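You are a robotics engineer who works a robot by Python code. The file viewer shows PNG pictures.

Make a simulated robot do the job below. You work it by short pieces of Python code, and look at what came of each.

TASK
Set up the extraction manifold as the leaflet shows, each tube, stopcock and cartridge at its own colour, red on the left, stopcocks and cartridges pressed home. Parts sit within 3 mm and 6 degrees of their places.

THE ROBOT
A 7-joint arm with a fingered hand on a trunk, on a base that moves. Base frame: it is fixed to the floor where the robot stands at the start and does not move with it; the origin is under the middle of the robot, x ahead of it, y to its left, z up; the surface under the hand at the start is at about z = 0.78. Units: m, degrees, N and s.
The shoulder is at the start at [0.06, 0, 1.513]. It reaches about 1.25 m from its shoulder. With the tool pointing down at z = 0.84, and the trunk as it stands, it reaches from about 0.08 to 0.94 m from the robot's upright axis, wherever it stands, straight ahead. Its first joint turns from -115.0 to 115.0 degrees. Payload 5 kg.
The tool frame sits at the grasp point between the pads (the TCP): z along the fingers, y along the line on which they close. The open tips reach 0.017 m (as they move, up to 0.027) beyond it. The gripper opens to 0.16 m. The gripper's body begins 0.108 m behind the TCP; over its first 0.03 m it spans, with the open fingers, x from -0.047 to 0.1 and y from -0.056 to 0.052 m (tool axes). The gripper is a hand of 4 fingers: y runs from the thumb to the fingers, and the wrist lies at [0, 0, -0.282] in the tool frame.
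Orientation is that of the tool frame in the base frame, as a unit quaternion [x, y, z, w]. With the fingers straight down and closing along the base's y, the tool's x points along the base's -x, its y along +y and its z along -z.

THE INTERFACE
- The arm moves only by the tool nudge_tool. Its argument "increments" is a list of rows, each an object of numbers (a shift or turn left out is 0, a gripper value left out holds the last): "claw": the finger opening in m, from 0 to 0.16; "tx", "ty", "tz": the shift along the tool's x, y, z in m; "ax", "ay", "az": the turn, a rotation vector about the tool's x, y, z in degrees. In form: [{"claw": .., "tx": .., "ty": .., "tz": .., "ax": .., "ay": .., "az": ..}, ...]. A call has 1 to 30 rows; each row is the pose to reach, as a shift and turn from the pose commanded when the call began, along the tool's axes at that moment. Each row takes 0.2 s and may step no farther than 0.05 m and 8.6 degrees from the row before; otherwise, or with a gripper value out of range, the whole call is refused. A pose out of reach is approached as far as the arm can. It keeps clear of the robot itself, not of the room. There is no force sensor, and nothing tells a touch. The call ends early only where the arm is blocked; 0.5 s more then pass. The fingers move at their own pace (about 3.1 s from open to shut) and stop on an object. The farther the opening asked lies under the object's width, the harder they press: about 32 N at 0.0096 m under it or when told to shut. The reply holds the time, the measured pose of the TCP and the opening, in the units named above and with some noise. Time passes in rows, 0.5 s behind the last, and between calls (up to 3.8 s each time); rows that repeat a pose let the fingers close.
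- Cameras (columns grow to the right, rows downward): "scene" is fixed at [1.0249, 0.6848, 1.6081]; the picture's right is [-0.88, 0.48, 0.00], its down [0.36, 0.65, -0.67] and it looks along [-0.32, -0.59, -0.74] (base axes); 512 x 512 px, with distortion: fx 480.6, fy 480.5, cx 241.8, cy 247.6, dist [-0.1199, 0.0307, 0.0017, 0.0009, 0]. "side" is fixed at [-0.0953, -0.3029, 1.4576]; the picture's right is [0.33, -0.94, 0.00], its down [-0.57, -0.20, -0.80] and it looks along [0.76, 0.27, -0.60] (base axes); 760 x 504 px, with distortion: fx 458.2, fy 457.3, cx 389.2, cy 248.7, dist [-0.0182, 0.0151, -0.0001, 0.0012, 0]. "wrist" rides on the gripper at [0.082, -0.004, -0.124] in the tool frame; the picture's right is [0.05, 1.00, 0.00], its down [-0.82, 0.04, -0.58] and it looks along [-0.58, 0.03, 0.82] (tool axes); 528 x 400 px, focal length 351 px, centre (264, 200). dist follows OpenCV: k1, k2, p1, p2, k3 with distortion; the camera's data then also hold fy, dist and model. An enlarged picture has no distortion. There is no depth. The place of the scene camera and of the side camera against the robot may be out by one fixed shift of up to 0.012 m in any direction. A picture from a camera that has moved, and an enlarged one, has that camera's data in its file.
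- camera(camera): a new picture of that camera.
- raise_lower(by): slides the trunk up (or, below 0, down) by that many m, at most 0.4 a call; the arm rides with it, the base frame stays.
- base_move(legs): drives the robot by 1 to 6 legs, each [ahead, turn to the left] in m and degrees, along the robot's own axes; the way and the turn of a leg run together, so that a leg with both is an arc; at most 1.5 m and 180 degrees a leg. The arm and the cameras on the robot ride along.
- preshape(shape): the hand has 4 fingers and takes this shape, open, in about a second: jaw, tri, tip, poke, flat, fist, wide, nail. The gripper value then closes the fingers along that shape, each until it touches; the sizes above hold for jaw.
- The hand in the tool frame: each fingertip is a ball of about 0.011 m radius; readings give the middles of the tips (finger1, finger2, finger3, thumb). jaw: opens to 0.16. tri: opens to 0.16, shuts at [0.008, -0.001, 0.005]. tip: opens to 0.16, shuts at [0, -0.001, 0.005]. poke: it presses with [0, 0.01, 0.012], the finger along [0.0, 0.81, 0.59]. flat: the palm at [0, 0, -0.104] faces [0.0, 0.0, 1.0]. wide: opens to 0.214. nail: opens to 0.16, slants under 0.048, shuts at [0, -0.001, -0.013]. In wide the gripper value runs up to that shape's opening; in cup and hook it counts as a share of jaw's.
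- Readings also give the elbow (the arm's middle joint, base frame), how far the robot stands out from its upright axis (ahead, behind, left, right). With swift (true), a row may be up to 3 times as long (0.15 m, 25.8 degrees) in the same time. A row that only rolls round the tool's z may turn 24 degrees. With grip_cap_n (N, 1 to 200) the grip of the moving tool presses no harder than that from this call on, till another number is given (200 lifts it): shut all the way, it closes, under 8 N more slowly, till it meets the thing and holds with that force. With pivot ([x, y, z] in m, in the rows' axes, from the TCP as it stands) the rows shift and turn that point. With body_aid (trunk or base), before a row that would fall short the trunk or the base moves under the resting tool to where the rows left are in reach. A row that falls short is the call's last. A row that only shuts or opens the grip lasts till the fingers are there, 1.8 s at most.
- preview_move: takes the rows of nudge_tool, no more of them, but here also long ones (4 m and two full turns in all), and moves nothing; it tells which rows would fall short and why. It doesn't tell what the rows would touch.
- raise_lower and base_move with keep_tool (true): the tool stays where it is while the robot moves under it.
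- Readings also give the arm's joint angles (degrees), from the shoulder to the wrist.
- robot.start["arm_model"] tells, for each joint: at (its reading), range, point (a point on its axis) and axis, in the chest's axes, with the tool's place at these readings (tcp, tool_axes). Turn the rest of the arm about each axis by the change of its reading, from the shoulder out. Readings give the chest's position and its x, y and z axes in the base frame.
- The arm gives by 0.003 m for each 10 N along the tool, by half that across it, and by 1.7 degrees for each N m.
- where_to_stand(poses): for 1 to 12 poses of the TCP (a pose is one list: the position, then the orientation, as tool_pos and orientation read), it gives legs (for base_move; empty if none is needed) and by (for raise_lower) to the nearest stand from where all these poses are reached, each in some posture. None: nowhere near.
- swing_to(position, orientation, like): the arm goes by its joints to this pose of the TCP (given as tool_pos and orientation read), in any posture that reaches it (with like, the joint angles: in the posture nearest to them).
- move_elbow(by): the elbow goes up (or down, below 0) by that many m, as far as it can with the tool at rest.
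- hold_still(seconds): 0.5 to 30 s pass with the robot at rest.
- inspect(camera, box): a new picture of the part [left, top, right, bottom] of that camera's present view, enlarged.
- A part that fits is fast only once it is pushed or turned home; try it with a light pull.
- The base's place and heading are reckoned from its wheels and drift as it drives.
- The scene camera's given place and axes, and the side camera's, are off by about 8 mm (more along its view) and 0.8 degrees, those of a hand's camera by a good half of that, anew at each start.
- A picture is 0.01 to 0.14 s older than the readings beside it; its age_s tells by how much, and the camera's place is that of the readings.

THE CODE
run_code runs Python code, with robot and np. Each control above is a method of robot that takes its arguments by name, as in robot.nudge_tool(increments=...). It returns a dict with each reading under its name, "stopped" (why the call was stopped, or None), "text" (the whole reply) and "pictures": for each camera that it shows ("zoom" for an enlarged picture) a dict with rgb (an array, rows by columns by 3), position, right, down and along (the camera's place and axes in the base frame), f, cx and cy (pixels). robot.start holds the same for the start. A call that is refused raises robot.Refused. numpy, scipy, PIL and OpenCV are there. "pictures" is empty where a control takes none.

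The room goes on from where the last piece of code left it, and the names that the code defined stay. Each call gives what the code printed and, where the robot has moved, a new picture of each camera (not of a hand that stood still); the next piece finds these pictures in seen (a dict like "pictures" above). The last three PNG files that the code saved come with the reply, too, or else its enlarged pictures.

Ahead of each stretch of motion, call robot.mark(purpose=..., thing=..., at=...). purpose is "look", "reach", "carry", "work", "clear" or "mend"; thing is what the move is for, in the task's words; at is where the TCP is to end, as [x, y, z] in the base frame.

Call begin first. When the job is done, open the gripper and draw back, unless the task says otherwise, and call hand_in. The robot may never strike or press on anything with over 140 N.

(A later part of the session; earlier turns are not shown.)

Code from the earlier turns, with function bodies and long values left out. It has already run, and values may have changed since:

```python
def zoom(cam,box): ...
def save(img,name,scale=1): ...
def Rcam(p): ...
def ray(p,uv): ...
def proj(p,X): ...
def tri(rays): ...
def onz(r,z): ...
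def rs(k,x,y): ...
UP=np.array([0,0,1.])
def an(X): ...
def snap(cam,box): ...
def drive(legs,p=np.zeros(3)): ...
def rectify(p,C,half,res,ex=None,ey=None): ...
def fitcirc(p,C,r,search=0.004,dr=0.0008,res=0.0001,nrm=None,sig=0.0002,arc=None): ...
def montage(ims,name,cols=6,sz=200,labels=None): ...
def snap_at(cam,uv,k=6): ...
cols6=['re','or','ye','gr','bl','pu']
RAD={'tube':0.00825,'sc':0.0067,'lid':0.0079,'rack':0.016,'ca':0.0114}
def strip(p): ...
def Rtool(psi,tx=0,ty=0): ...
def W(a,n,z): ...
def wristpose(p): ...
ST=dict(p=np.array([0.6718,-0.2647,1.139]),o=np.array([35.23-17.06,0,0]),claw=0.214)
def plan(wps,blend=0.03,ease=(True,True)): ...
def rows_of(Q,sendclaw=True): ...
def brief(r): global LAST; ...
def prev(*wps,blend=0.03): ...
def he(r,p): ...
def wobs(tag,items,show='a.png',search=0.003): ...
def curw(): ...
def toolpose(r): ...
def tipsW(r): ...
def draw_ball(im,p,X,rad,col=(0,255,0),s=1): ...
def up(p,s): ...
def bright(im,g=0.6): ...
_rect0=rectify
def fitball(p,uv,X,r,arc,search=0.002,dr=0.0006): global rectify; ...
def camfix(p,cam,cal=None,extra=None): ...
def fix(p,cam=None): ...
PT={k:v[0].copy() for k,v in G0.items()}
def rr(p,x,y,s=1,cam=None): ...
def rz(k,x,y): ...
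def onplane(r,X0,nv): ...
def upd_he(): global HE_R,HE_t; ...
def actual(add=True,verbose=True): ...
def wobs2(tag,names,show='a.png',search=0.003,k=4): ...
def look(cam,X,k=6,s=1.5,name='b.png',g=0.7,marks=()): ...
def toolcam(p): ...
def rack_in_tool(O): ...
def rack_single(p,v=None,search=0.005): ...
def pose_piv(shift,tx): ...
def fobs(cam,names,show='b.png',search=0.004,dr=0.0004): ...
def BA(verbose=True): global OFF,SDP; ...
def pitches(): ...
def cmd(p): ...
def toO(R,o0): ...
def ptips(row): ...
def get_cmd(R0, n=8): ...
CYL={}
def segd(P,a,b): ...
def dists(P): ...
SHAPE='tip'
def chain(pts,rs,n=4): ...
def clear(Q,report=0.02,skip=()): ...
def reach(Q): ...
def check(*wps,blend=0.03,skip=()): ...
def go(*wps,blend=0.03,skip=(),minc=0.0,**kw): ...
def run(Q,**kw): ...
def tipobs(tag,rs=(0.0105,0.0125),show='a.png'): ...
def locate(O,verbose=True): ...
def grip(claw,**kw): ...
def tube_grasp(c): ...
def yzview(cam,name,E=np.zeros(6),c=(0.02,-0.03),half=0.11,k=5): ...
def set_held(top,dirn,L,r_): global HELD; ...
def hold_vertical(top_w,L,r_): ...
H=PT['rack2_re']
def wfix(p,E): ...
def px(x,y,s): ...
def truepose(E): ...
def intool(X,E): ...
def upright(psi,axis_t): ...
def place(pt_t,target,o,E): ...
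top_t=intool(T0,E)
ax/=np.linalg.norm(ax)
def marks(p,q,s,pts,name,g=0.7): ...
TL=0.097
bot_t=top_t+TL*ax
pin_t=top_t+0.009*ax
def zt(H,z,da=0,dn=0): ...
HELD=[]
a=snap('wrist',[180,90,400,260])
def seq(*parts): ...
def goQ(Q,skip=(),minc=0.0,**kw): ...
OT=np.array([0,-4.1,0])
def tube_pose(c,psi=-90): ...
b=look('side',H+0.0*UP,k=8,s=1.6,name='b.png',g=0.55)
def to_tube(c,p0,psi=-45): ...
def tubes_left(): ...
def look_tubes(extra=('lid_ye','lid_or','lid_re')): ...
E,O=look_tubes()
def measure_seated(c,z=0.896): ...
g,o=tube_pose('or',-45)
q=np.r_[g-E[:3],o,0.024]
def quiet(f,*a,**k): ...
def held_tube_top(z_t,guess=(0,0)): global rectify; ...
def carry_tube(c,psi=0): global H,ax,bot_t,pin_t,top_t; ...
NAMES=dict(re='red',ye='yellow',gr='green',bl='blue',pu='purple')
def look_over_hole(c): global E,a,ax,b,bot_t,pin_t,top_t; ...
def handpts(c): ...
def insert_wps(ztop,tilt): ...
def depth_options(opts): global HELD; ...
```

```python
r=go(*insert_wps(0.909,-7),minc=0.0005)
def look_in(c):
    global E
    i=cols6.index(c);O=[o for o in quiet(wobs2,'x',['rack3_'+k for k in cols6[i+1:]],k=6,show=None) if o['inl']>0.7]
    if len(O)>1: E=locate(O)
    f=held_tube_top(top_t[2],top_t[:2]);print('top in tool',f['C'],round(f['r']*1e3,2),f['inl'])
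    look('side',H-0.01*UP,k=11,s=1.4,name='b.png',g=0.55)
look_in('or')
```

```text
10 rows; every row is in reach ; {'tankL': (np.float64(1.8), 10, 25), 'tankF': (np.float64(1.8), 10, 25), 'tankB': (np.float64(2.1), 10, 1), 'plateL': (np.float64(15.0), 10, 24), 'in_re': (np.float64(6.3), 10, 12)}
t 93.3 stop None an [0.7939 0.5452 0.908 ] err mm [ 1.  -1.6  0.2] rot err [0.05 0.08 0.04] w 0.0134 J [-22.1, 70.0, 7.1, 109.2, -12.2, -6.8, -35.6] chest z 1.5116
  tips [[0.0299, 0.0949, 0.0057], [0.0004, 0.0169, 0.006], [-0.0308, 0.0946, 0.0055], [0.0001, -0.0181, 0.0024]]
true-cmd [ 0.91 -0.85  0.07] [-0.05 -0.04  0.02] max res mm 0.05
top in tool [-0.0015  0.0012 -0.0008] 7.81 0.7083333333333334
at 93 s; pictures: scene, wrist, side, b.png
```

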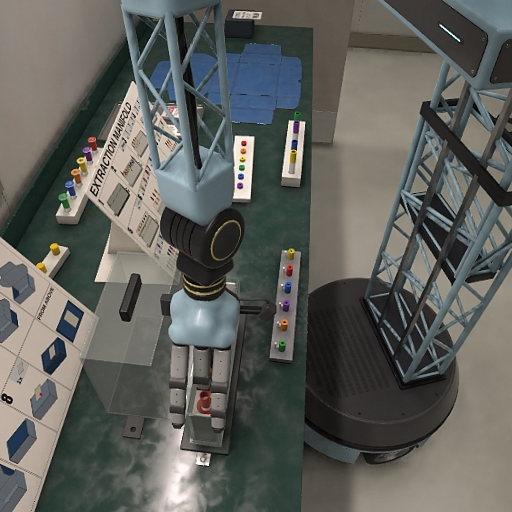

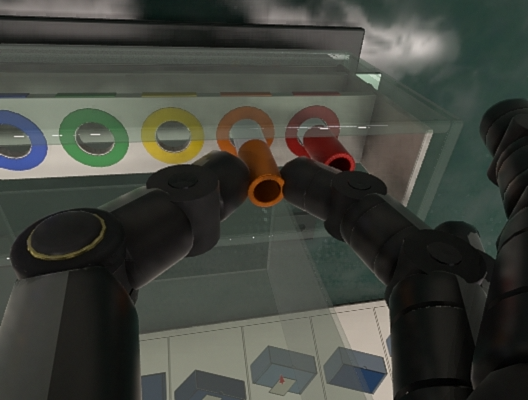

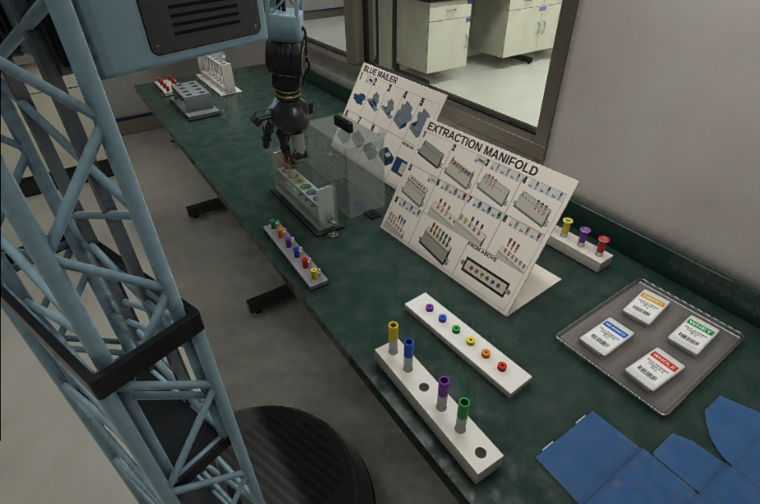

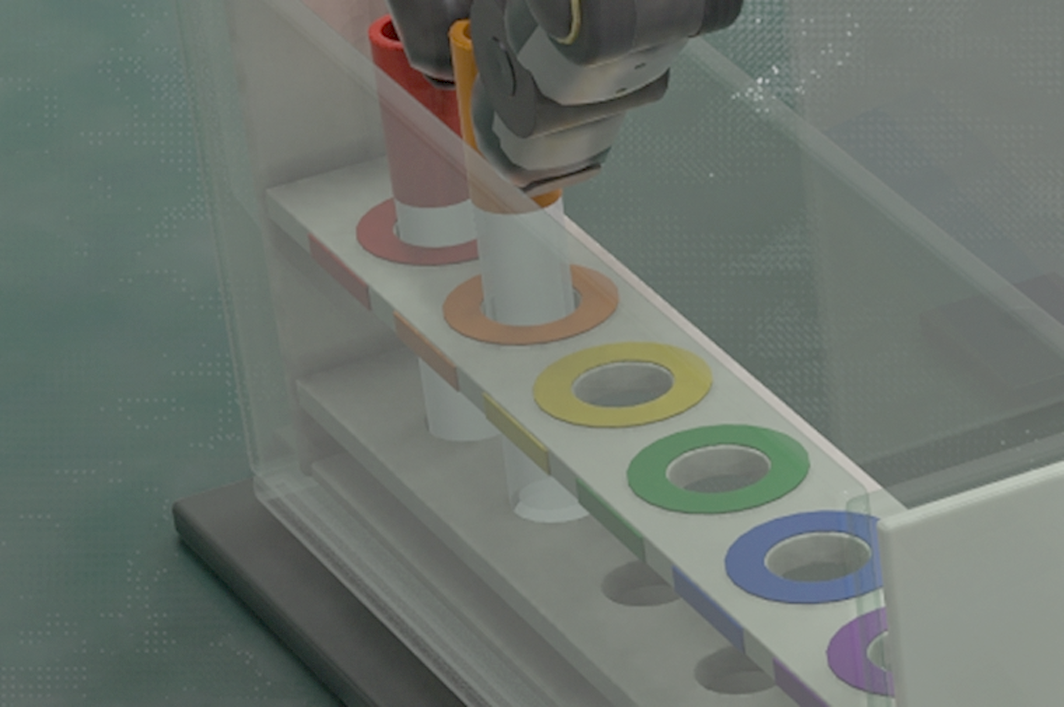

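```python
def release_and_next(c,cn,psi=-45):
    global HELD,E,O
    HELD=[];p0=ST['p'].copy();o0=ST['o'].copy()
    robot.mark(purpose='clear',thing=NAMES[c]+' tube',at=zt(H,0.952).tolist())
    run([np.r_[p0,o0,0.021]])
    CYL['in_'+c]=(an(zt(H,0.896)),0.0083,0.09)
    if cn:
        robot.mark(purpose='reach',thing=NAMES[cn]+' tube',at=tube_pose(cn,psi)[0].tolist())
        go(*to_tube(cn,p0,psi),minc=0.0005)
        O=[o for o in quiet(wobs2,'x',tubes_left()+['lid_ye','lid_or','lid_re','lid_gr','lid_bl','lid_pu'],k=6,show='a.png') if o['inl']>0.7];E=locate(O)
        quiet(lambda:0);X=measure_seated(c)
release_and_next('or','ye')
```

```text
t 95.4 stop None an [0.7934 0.5453 0.9076] err mm [ 0.4 -1.5 -0.2] rot err [-0.05  0.11  0.03] w 0.0198 J [-21.9, 70.1, 7.2, 109.3, -12.3, -7.0, -35.6] chest z 1.5116
  tips [[0.0297, 0.1236, -0.0154], [-0.0007, 0.0207, 0.0054], [-0.0302, 0.1251, -0.0146], [-0.0005, -0.0238, 0.0034]]
20 rows; every row is in reach ; {'tankF': (np.float64(12.0), 1, 38), 'tankB': (np.float64(7.5), 1, 38), 'tube_ye': (np.float64(5.4), 20, 12), 'tube_bl': (np.float64(10.3), 20, 38), 'in_re': (np.float64(7.4), 1, 12), 'in_or': (np.float64(5.1), 1, 36)}
t 99.9 stop None an [0.1461 0.4241 0.8811] err mm [-1.9  1.2 -0.2] rot err [-0.12  0.06  0.13] w 0.0271 J [41.3, 78.9, -15.3, 131.9, -33.2, -36.6, -43.0] chest z 1.5123
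  tips [[0.0297, 0.1237, -0.014], [-0.0001, 0.0253, 0.0069], [-0.0302, 0.1251, -0.0146], [-0.0001, -0.0264, 0.0049]]
true-cmd [-1.51  0.6   0.43] [-0.02  0.07  0.07] max res mm 0.13
scene in_or [ 0.63 -0.16  0.  ] 8.13 0.85
side in_or [ 0.63 -0.18  0.  ] 8.32 0.82
in_or [0.7942 0.5455 0.896 ] off hole mm [ 0.6 -0.2 40. ] gap 0.01
at 100 s; pictures: scene, wrist, side, a.png
```

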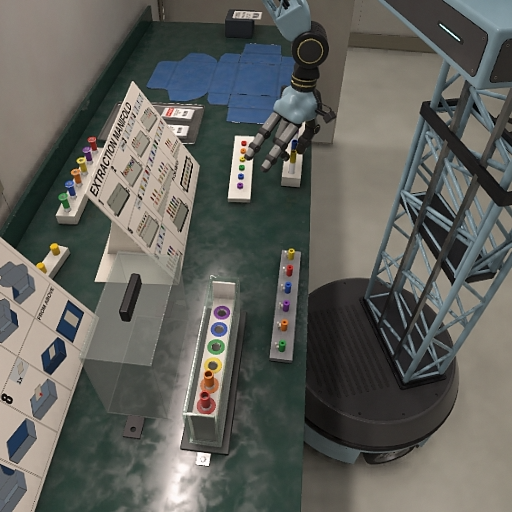

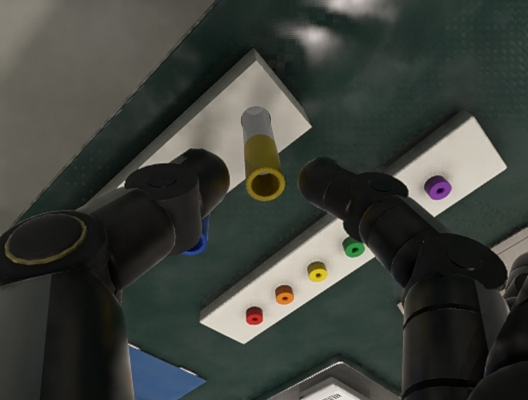

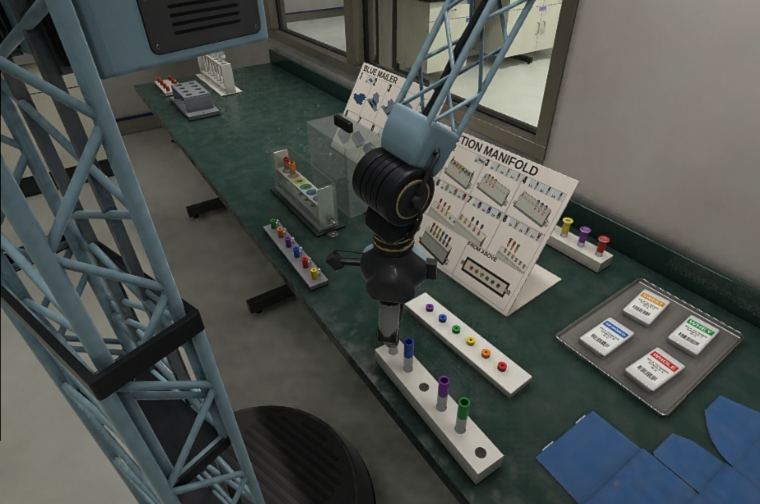

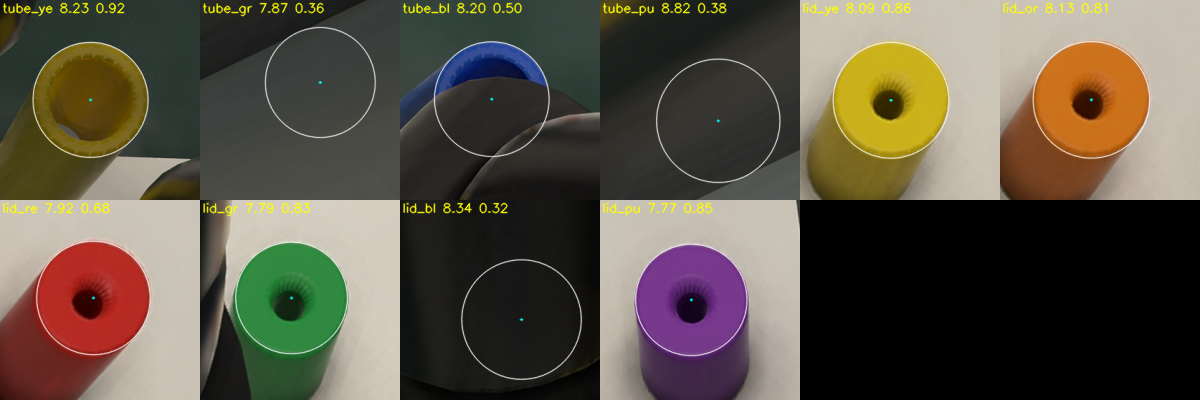

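```python
def grasp_tube(c,psi=-45,claw=0.0135):
    g,o=tube_pose(c,psi);q=np.r_[g-E[:3],o,0.024]
    r=run([q,np.r_[q[:6],claw]],grip_cap_n=8)
    assert 0.0115<r['width']<0.0175,r['width']
_hp=handpts
def handpts(c): return _hp(0.0 if c<0.016 else c)
grasp_tube('ye');r=carry_tube('ye');look_over_hole('ye')
depth_options([(0.91,-7),(0.91,-9),(0.911,-9),(0.909,-10)])
```

```text
t 101.6 stop None an [0.1486 0.4237 0.8808] err mm [-0.9  1.3 -0.1] rot err [-0.12  0.06  0.13] w 0.0142 J [41.1, 79.0, -15.3, 132.0, -32.9, -36.8, -43.1] chest z 1.5122
  tips [[0.0296, 0.1094, -0.0029], [-0.0007, 0.0143, 0.0065], [-0.03, 0.1097, -0.0021], [0.0001, -0.0194, 0.0041]]
true-cmd [-0.45  0.46  0.86] [-0.06  0.1  -0.04] max res mm 0.06
top in tool [-0.001  -0.0002 -0.0002] 8.01 0.6527777777777778
22 rows; every row is in reach ; {'tankR': (np.float64(18.6), 16, 61), 'tankF': (np.float64(15.7), 20, 61), 'tankB': (np.float64(14.3), 20, 61), 'tube_bl': (np.float64(13.6), 1, 38)}
t 106.6 stop None an [0.7565 0.543  0.9633] err mm [ 0.2 -1.2  0.5] rot err [-0.03  0.36  0.06] w 0.013 J [-25.3, 62.8, 3.4, 114.4, -14.4, -0.2, -30.6] chest z 1.5123
  tips [[0.0302, 0.1113, -0.0049], [0.0, 0.0162, 0.0059], [-0.0298, 0.111, -0.0033], [0.0003, -0.0207, 0.0035]]
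[('rack3_ye', np.float64(0.82)), ('rack3_gr', np.float64(1.0)), ('rack3_bl', np.float64(1.0)), ('rack3_pu', np.float64(1.0))]
true-cmd [ 0.06 -0.37  0.62] [ 0.01  0.16 -0.  ] max res mm 0.06
top in tool [-0.0005 -0.0004 -0.0002] 8.18 0.8472222222222222
pred bottom-hole mm [ 0.13 -0.92 10.62]
0.91 -7 {'tankF': (1.4, 10, 24), 'tankB': (1.4, 10, 0)}
0.91 -9 {'tankF': (4.8, 10, 24), 'tankB': (4.9, 10, 0)}
0.911 -9 {}
0.909 -10 {}
at 107 s; pictures: scene, wrist, side, a.png
```

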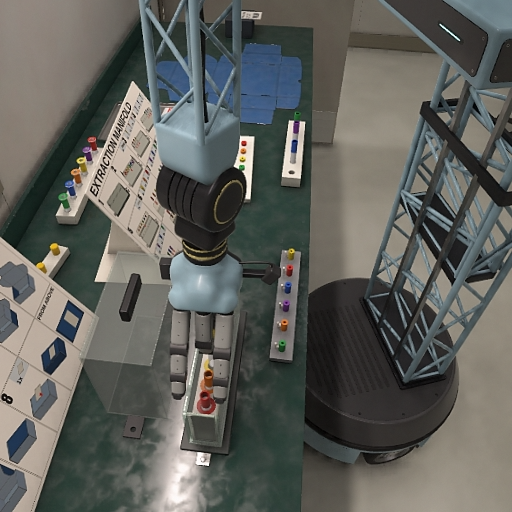

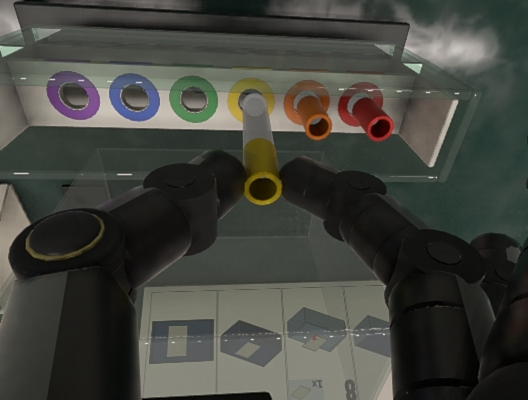

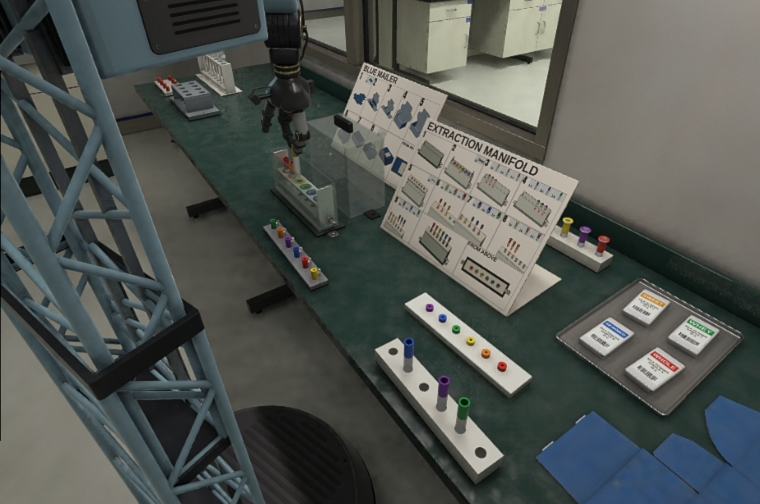

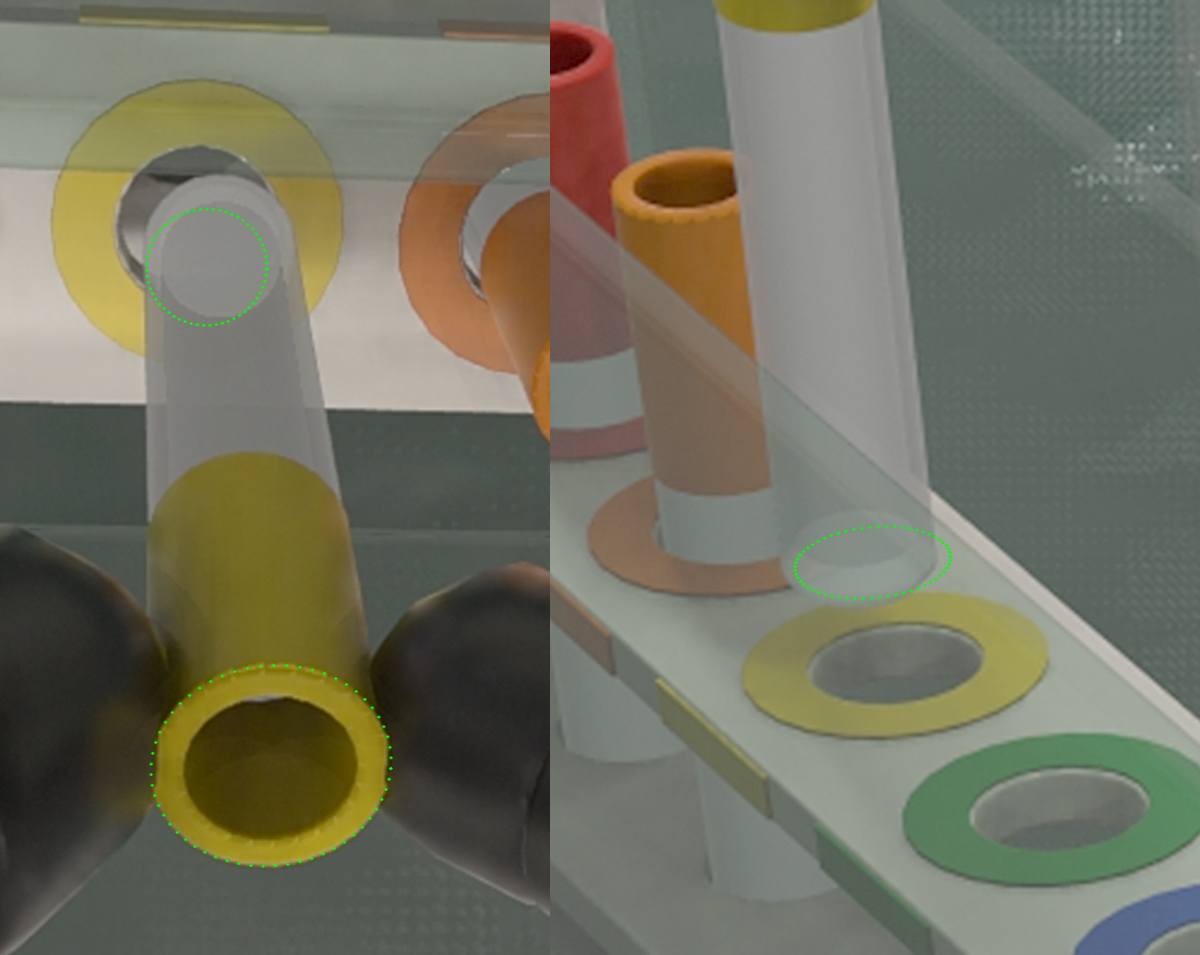

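```python
def handpts(c):
    S=[];held=c<0.016;h=(0.0125 if held else c)/2;k=max(0,1-h/0.08)
    sy=min(LAST['fingertips'][0][1],LAST['fingertips'][2][1],0.109) if held else min(0.123,0.1+c*0.75)
    u=(0.123-sy)/0.023
    for x in(-0.03,0,0.03):
        if x==0 or SHAPE=='jaw': S+=chain([(x,h+.009,.006),(x,h+.009+.0225*k-.007*(1-k),-.011*k-.019*(1-k)),(x,.047+h*.3,-.047),(x,.033,-.108)],[.0105,.0115,.0125,.013])
        else: S+=chain([(x,sy,-.012+u*.0152),(x,.105-.017*u,-.033+.015*u),(x,.08-.012*u,-.06+.007*u),(x,.036,-.108)],[.0105,.0115,.0125,.013])
    S+=chain([(0,-h-.0125,.0035),(0,-h-.0125-.0125*k,-.0175),(0,-.053-h*.45,-.052),(0,-.038,-.108)],[.0125,.014,.016,.016])
    for x in(-.025,.025):
        for y in(-.03,.03): S+=[[x,y,-.13,.028]]
    S+=[[.085,0,-.125,.022],[0,0,-.2,.05],[0,0,-.282,.062]]
    return np.array(S+list(HELD))
def set_floor(x,y):
    global ax,bot_t,pin_t
    fl=onplane(ray(toolcam(a),px(x+350,y,2.4)),top_t+0.0934*ax,ax);ax=(fl-top_t)/np.linalg.norm(fl-top_t);bot_t=top_t+TL*ax;pin_t=top_t+0.0055*ax;print('axis',ax)
def insert_wps(ztop,tilt):
    o=upright(ST['o'][0],ax);o2=o+[0,tilt,0];sg=1 if abs(o[0])<90 else -1
    return [dict(p=place(bot_t,H+0.005*UP,o,E),o=o,v=0.004,b=0.001),dict(p=place(bot_t,H-0.006*UP,o,E),v=0.005,b=0.002),dict(p=place(bot_t,H-0.022*UP,o,E),v=0.01,b=0.002),
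            dict(p=place(pin_t,zt(H,ztop-0.0055,sg*0.0005*min(1,abs(tilt)/4)),o2,E),o=o2,v=0.006)]
set_floor(221,258);depth_options([(0.908,-4),(0.908,-5),(0.907,-6)])
r=go(*insert_wps(0.908,-5),minc=0.0005);look_in('ye')
```

```text
axis [ 0.0112 -0.0557  0.9984]
0.908 -4 {'tankL': (0.8, 11, 24), 'tankF': (-0.7, 11, 24), 'tankB': (0.0, 11, 0), 'in_or': (2.8, 12, 12)}
0.908 -5 {'tankL': (2.6, 11, 24), 'tankF': (1.2, 11, 24), 'tankB': (1.9, 11, 0), 'in_or': (3.1, 12, 12)}
0.907 -6 {'tankL': (3.6, 11, 24), 'tankF': (2.1, 11, 24), 'tankB': (2.8, 11, 0), 'in_or': (2.6, 12, 12)}
11 rows; every row is in reach ; {'tankL': (np.float64(2.1), 11, 24), 'tankF': (np.float64(0.6), 11, 24), 'tankB': (np.float64(1.3), 11, 0), 'plateL': (np.float64(12.3), 11, 24), 'in_or': (np.float64(4.7), 11, 13)}
t 109.3 stop None an [0.7556 0.5447 0.9077] err mm [-0.9 -0.4  0.5] rot err [-0.16 -0.12 -0.02] w 0.0129 J [-24.2, 69.4, 3.3, 112.0, -15.5, -7.9, -31.2] chest z 1.5126
  tips [[0.0303, 0.1189, -0.0102], [0.0005, 0.0172, 0.0058], [-0.0294, 0.1212, -0.0109], [0.0003, -0.0207, 0.0035]]
true-cmd [-0.6  -0.39  0.1 ] [-0.18 -0.14  0.02] max res mm 0.02
top in tool [-0.0002  0.0003 -0.0002] 8.07 0.7638888888888888
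at 109 s; pictures: scene, wrist, side, b.png
```

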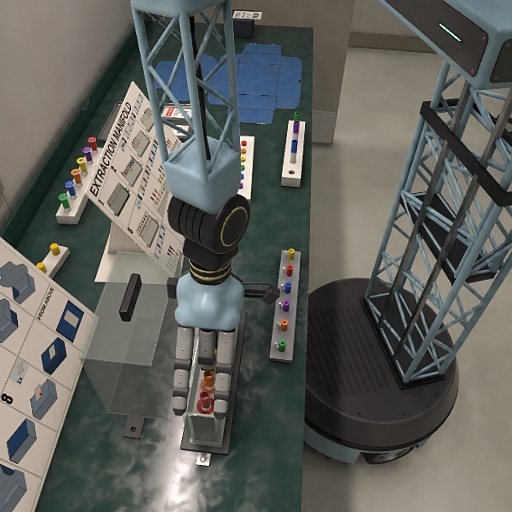

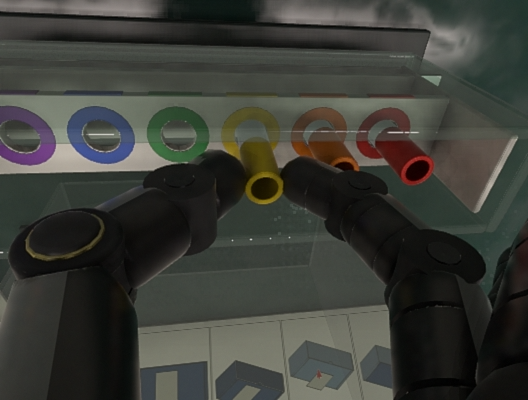

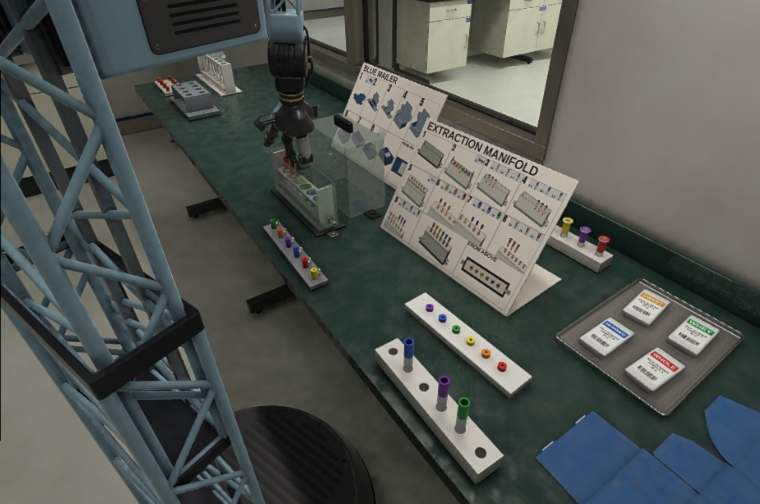

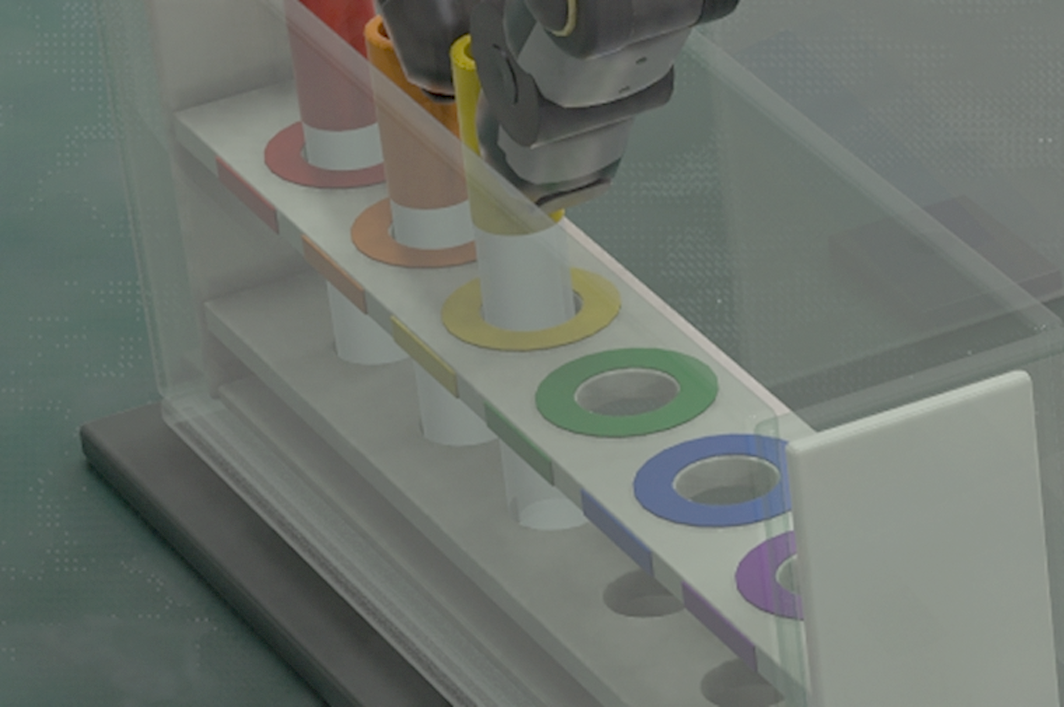

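```python
release_and_next('ye','gr')
```

```text
t 110.9 stop None an [0.7554 0.5448 0.9077] err mm [-1.2 -0.3  0.5] rot err [-0.16 -0.12 -0.02] w 0.0202 J [-24.2, 69.4, 3.3, 112.0, -15.5, -7.9, -31.2] chest z 1.5126
  tips [[0.0297, 0.1234, -0.0138], [-0.0004, 0.0211, 0.0065], [-0.03, 0.1244, -0.0132], [-0.0008, -0.0233, 0.004]]
23 rows; every row is in reach ; {'tankL': (np.float64(10.8), 1, 24), 'tankF': (np.float64(10.3), 1, 38), 'tankB': (np.float64(9.2), 1, 38), 'tube_gr': (np.float64(5.3), 23, 12), 'tube_pu': (np.float64(12.2), 23, 14), 'in_or': (np.float64(5.6), 1, 12), 'in_ye': (np.float64(4.3), 1, 36)}
t 116.5 stop None an [-0.0354  0.4163  0.8829] err mm [ 0.3 -0.1  1.6] rot err [ 0.01 -0.04 -0.03] w 0.0287 J [60.3, 74.9, -18.2, 117.2, -64.0, -24.3, -30.3] chest z 1.5134
  tips [[0.0298, 0.1241, -0.0149], [-0.0001, 0.0257, 0.0062], [-0.03, 0.1244, -0.0132], [-0.0003, -0.0276, 0.0052]]
true-cmd [-0.23 -0.96  1.34] [0.08 0.05 0.04] max res mm 0.15
scene in_ye [ 0.81 -0.67  0.  ] 8.14 0.9
side in_ye [ 0.54 -0.76  0.  ] 8.28 0.76
in_ye [0.7563 0.5447 0.8959] off hole mm [ 0.8 -0.7 39.9] gap 0.02
at 117 s; pictures: scene, wrist, side, a.png
```

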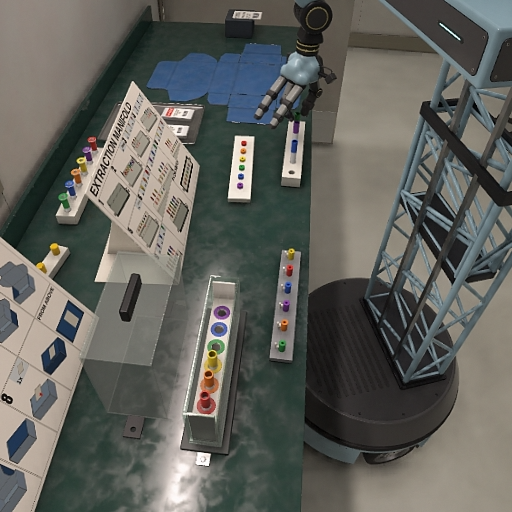

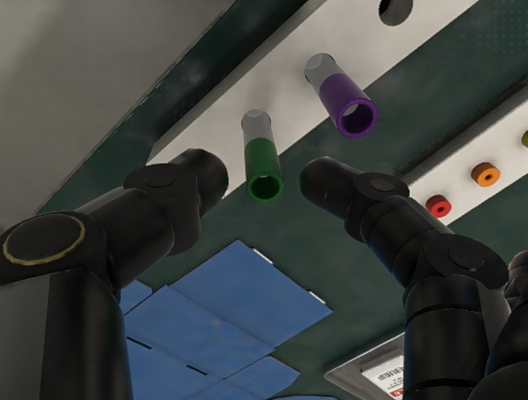

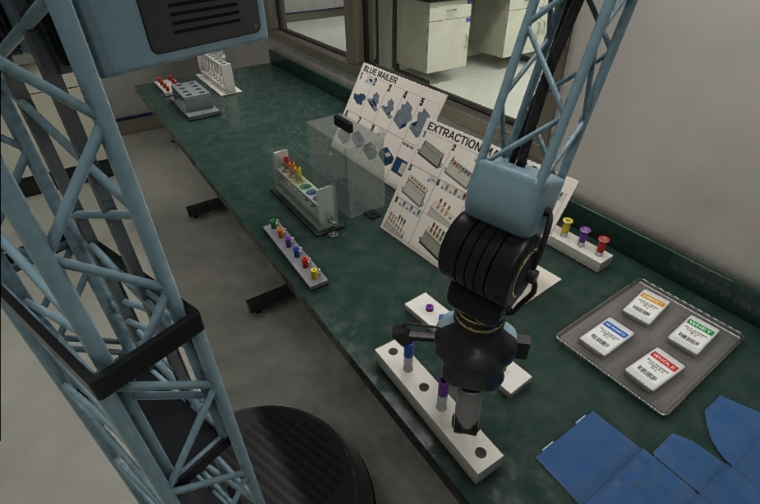

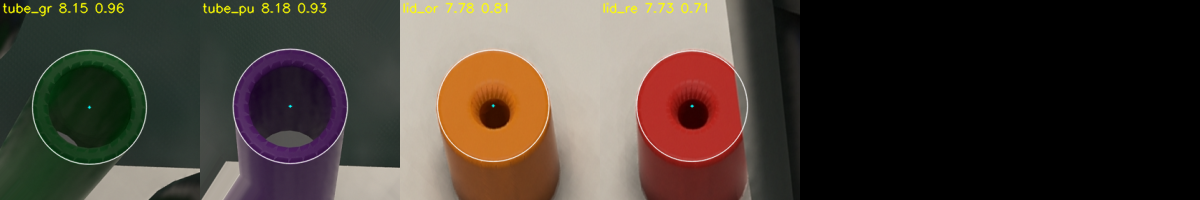

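```python
def update_rack(names):
    Oa=quiet(fobs,'scene',['rack3_'+k for k in names],None);Oa=[o for o in Oa if o['inl']>0.8]
    d=np.array([an(o['C']-PT[o['name']]) for o in Oa]);print('rack shift',np.round(d[:,:2]*1e3,2).tolist());return d
d=update_rack(['gr','bl','pu'])
m=d.mean(0)
for c in cols6: PT['rack3_'+c]=PT['rack3_'+c]+W(m[0],m[1],0)
grasp_tube('gr',claw=0.0125);r=carry_tube('gr');look_over_hole('gr')
```

```text
rack shift [[-0.09, 0.08], [0.05, 0.01], [0.02, 0.04]]
t 118.4 stop None an [-0.0355  0.4168  0.8809] err mm [ 0.1 -0.5  0.9] rot err [-0.    0.08 -0.02] w 0.0139 J [60.3, 75.2, -18.1, 116.9, -63.9, -24.2, -30.2] chest z 1.5134
  tips [[0.0299, 0.1091, -0.0016], [0.0003, 0.0162, 0.0065], [-0.0297, 0.109, -0.002], [-0.0003, -0.0177, 0.0043]]
true-cmd [-0.13 -0.55  0.02] [0.04 0.08 0.07] max res mm 0.10
top in tool [ 0.0001  0.0006 -0.0019] 8.15 0.8194444444444444
25 rows; every row is in reach ; {'tankF': (np.float64(15.4), 23, 61), 'tankB': (np.float64(14.6), 23, 61), 'tube_pu': (np.float64(13.8), 1, 14)}
t 124.6 stop None an [0.7165 0.5451 0.9636] err mm [-1.2  0.1  2.5] rot err [ 0.06  0.21 -0.3 ] w 0.0117 J [-23.3, 62.6, 2.1, 117.8, -22.6, -3.4, -24.7] chest z 1.5134
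  tips [[0.0301, 0.1218, -0.0122], [0.0, 0.017, 0.0061], [-0.0305, 0.1214, -0.0111], [0.0001, -0.0187, 0.0044]]
[('rack3_gr', np.float64(0.83)), ('rack3_bl', np.float64(1.0)), ('rack3_pu', np.float64(0.99))]
true-cmd [-0.57 -0.59  1.72] [ 0.07  0.06 -0.24] max res mm 0.03
top in tool [ 0.0005  0.0005 -0.0019] 8.07 0.7777777777777778
pred bottom-hole mm [-0.64 -1.11 11.72]
at 125 s; pictures: scene, wrist, side, a.png
```

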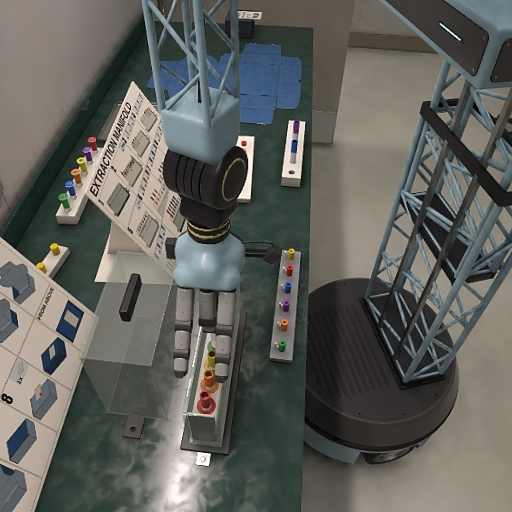

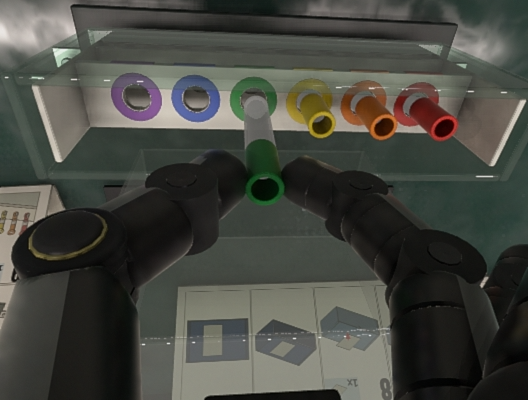

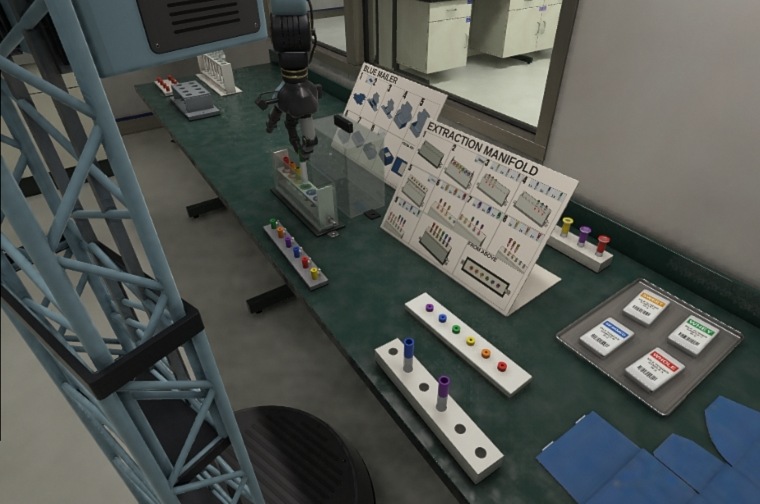

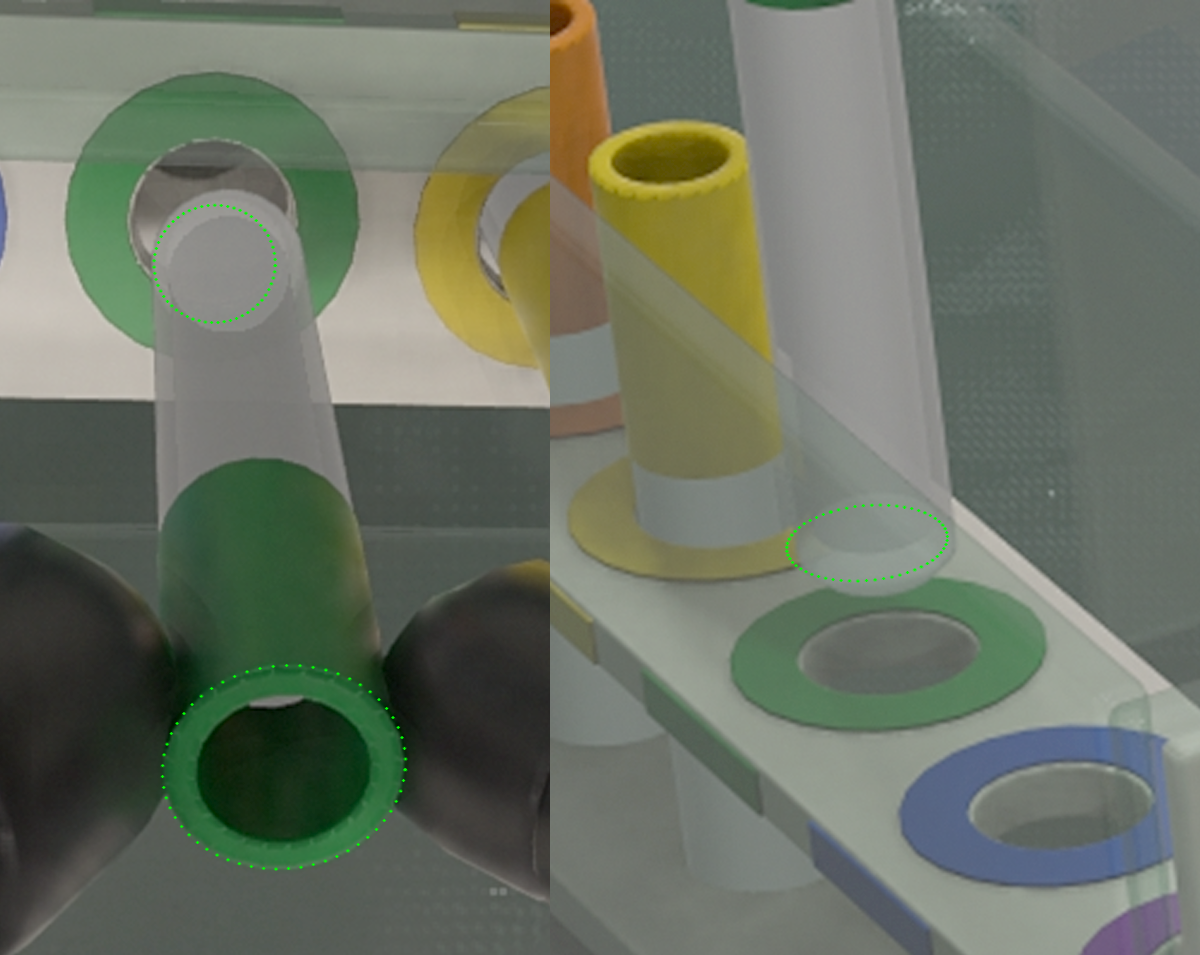

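```python
f=held_tube_top(-0.0005,top_t[:2]);top_t=f['C'];print(top_t,f['r'])
set_floor(229,273);depth_options([(0.908,-4),(0.908,-5),(0.908,-6)])
r=go(*insert_wps(0.908,-6),minc=0.0005);look_in('gr')
```

```text
[-0.0004  0.0005 -0.0005] 0.008152814235814055
axis [-0.0054 -0.0556  0.9984]
0.908 -4 {'tankF': (-0.5, 10, 24), 'tankB': (-0.8, 10, 0), 'in_ye': (3.2, 11, 12)}
0.908 -5 {'tankF': (1.3, 10, 24), 'tankB': (1.0, 10, 0), 'in_ye': (3.4, 11, 12)}
0.908 -6 {'tankF': (3.2, 10, 24), 'tankB': (2.9, 10, 0), 'in_ye': (3.7, 11, 12)}
10 rows; every row is in reach ; {'tankF': (np.float64(1.5), 10, 24), 'tankB': (np.float64(1.2), 10, 0), 'in_ye': (np.float64(3.9), 10, 13)}
t 127.0 stop None an [0.7173 0.5442 0.9057] err mm [-1.  -0.9  0. ] rot err [0.28 0.25 0.09] w 0.0114 J [-20.1, 69.7, 3.1, 115.1, -24.8, -11.3, -26.3] chest z 1.5134
  tips [[0.0301, 0.1218, -0.0122], [0.0002, 0.0165, 0.0062], [-0.0305, 0.1214, -0.0111], [0.0001, -0.0187, 0.0044]]
true-cmd [-0.65 -0.4   0.55] [ 0.09  0.11 -0.01] max res mm 0.06
top in tool [-0.0025  0.0013 -0.0004] 8.19 0.5972222222222222
at 127 s; pictures: scene, wrist, side, b.png
```

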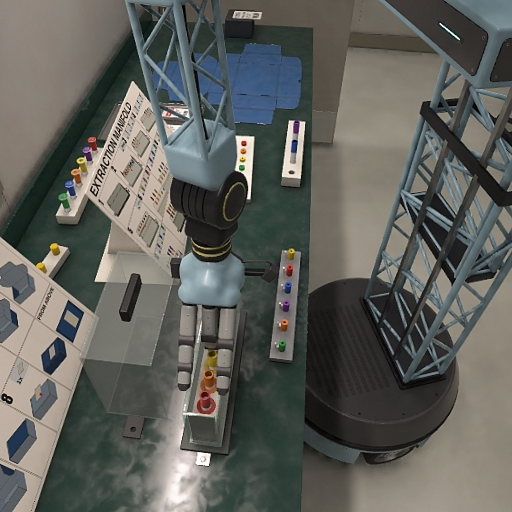

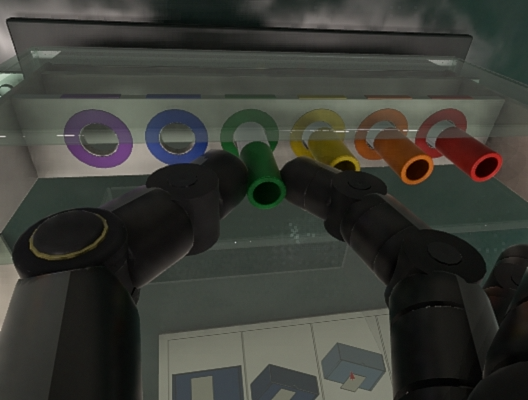

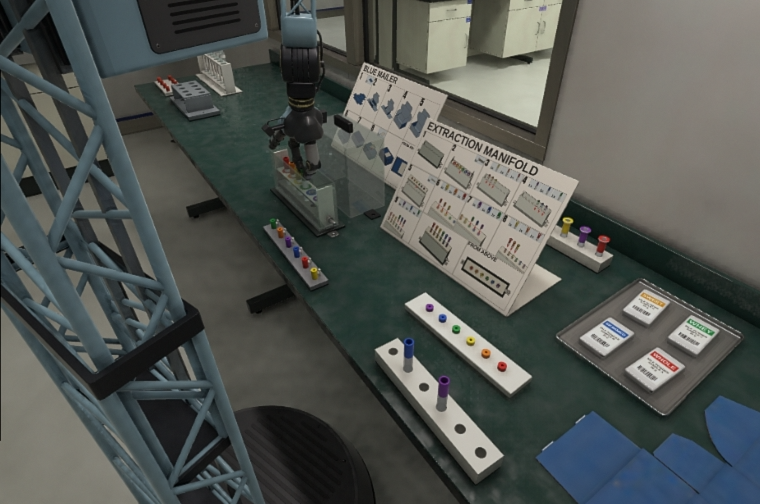

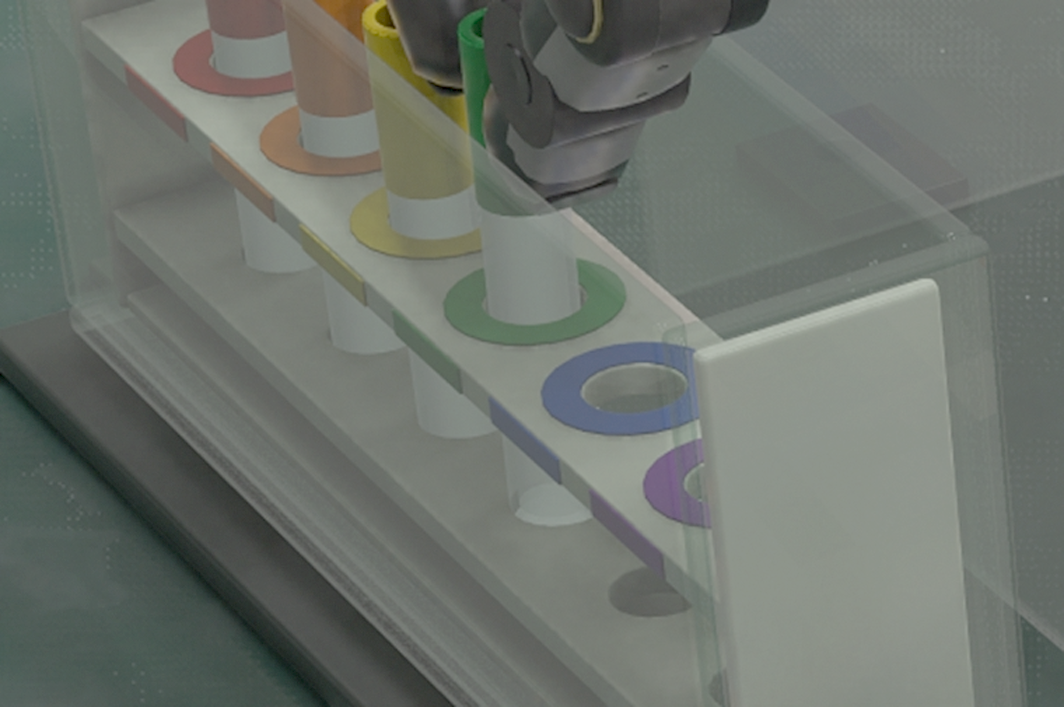

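```python
release_and_next('gr','bl')
```

```text
t 127.9 stop None an [0.7173 0.5441 0.9057] err mm [-1. -1.  0.] rot err [0.28 0.25 0.09] w 0.0212 J [-20.1, 69.7, 3.1, 115.1, -24.8, -11.3, -26.3] chest z 1.5134
  tips [[0.0303, 0.1239, -0.015], [0.0004, 0.0195, 0.0064], [-0.0294, 0.1254, -0.0144], [0.0003, -0.0223, 0.0043]]
19 rows; every row is in reach ; {'tankF': (np.float64(10.3), 1, 39), 'tankB': (np.float64(9.1), 1, 39), 'tube_bl': (np.float64(5.4), 19, 12), 'in_ye': (np.float64(4.8), 1, 12), 'in_gr': (np.float64(3.5), 1, 36)}
t 132.1 stop None an [0.1006 0.422  0.8813] err mm [-1.5  0.7 -0. ] rot err [-0.01  0.18  0.14] w 0.0296 J [37.9, 80.9, -23.5, 128.8, -45.3, -39.9, -30.3] chest z 1.5134
  tips [[0.03, 0.1247, -0.0149], [0.0001, 0.0249, 0.0057], [-0.0294, 0.1254, -0.0144], [0.0003, -0.0279, 0.0038]]
true-cmd [-1.22  0.52  0.61] [0.02 0.09 0.15] max res mm 0.26
scene in_gr [1.24 0.08 0.  ] 8.08 0.85
side in_gr [1.49 0.3  0.  ] 8.24 0.81
in_gr [0.7189 0.5451 0.8961] off hole mm [ 1.3  0.1 40.1] gap 0.14
at 132 s; pictures: scene, wrist, side, a.png
```

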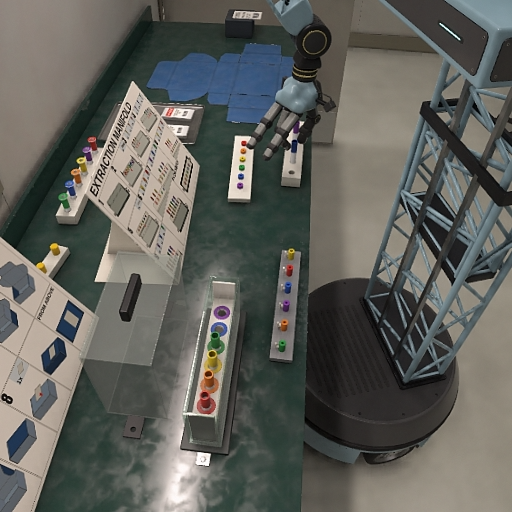

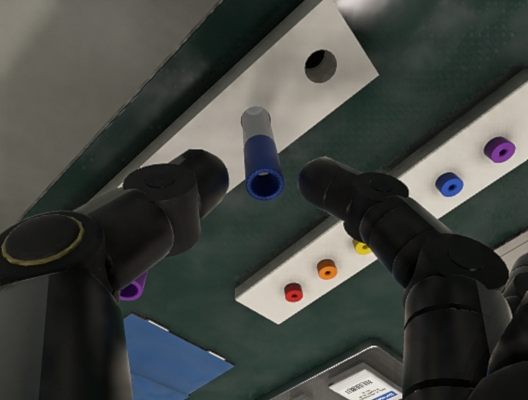

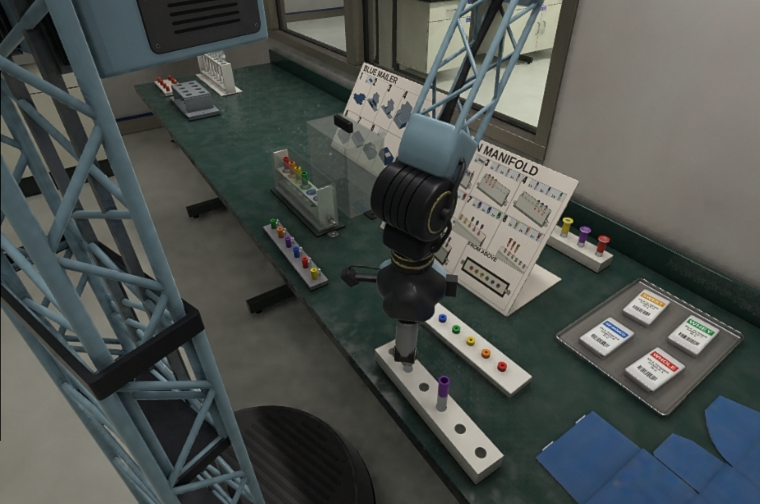

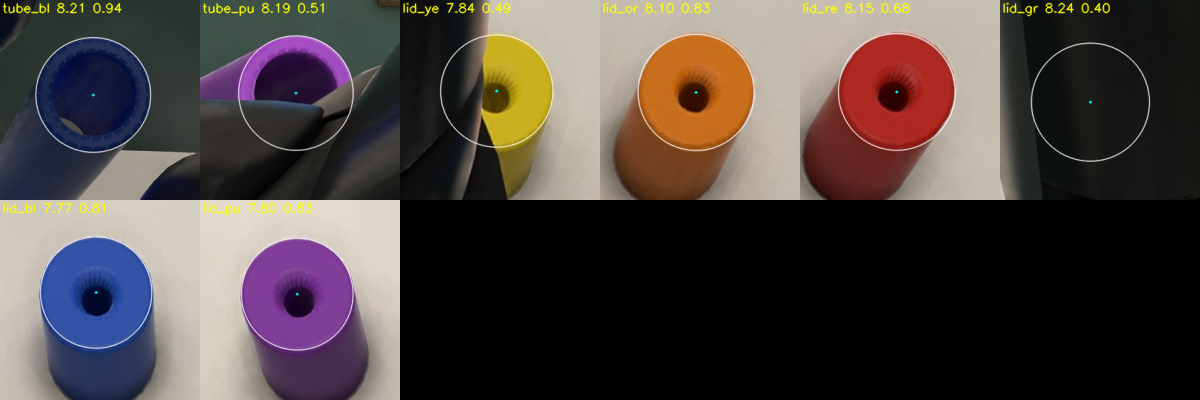

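```python
d=update_rack(['bl','pu']);m=d.mean(0)
for c in cols6: PT['rack3_'+c]=PT['rack3_'+c]+W(m[0],m[1],0)
def look_over_hole(c):
    global top_t,bot_t,pin_t,ax,E,a,b
    O=[o for o in quiet(wobs2,'x',['rack3_'+k for k in cols6],k=6,show=None) if o['inl']>0.6];print([(o['name'],round(o['inl'],2)) for o in O]);E=locate(O)
    f=held_tube_top(top_t[2],top_t[:2]);top_t=f['C'];print('top in tool',top_t,round(f['r']*1e3,2),f['inl']);bot_t=top_t+TL*ax;pin_t=top_t+0.0055*ax
    t,R=truepose(E);print('pred bottom-hole mm',np.round(an(t+R@bot_t-H)*1e3,2))
    a=snap('wrist',[200,65,330,220]);ia=marks(a,wfix(a,E),2.4,[(t+R@(top_t+0.0934*ax),0.0062,(0,255,0)),(t+R@top_t,0.0082,(0,255,0))],None)
    b=look('side',H+0.02*UP,k=14,name=None);ib=marks(b,fix(b),1.9,[(t+R@(bot_t-0.0015*ax),0.008,(0,255,0))],None,.6)
    save(np.hstack([ia[:955,350:900],ib[:955,400:1050]]),'a.png')
grasp_tube('bl',claw=0.0105);r=carry_tube('bl');look_over_hole('bl')
```

```text
rack shift [[0.05, -0.04], [0.02, -0.01]]
t 134.0 stop None an [0.1034 0.4212 0.8823] err mm [0.1 0.4 1.6] rot err [-0.01  0.18  0.14] w 0.0152 J [37.6, 81.0, -23.4, 128.9, -44.9, -40.0, -30.4] chest z 1.5134
  tips [[0.0298, 0.1106, -0.0028], [0.0006, 0.0148, 0.0044], [-0.0297, 0.113, -0.0051], [-0.0001, -0.0194, 0.0033]]
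true-cmd [-0.01  0.99  0.71] [0.03 0.01 0.09] max res mm 0.14
top in tool [-0.0013 -0.0005 -0.0006] 7.97 0.625
21 rows; every row is in reach ; {'tankR': (np.float64(19.0), 16, 61), 'tankF': (np.float64(14.9), 20, 59), 'tankB': (np.float64(15.0), 19, 61)}
t 138.7 stop None an [0.6796 0.5434 0.963 ] err mm [-1.1  0.2  0.5] rot err [ 0.23  0.4  -0.07] w 0.0153 J [-21.9, 62.3, 0.1, 121.1, -28.9, -7.1, -21.0] chest z 1.5134
  tips [[0.03, 0.0979, 0.0031], [0.0006, 0.0148, 0.0044], [-0.0302, 0.0942, 0.0052], [-0.0001, -0.0194, 0.0033]]
[('rack3_or', np.float64(0.69)), ('rack3_ye', np.float64(0.81)), ('rack3_gr', np.float64(0.81)), ('rack3_bl', np.float64(0.85)), ('rack3_pu', np.float64(1.0))]
true-cmd [-1.06  0.13  0.64] [0.12 0.24 0.  ] max res mm 0.04
top in tool [-0.0012 -0.0005 -0.0006] 8.25 0.6527777777777778
pred bottom-hole mm [-0.69 -0.1  10.64]
at 139 s; pictures: scene, wrist, side, a.png
```

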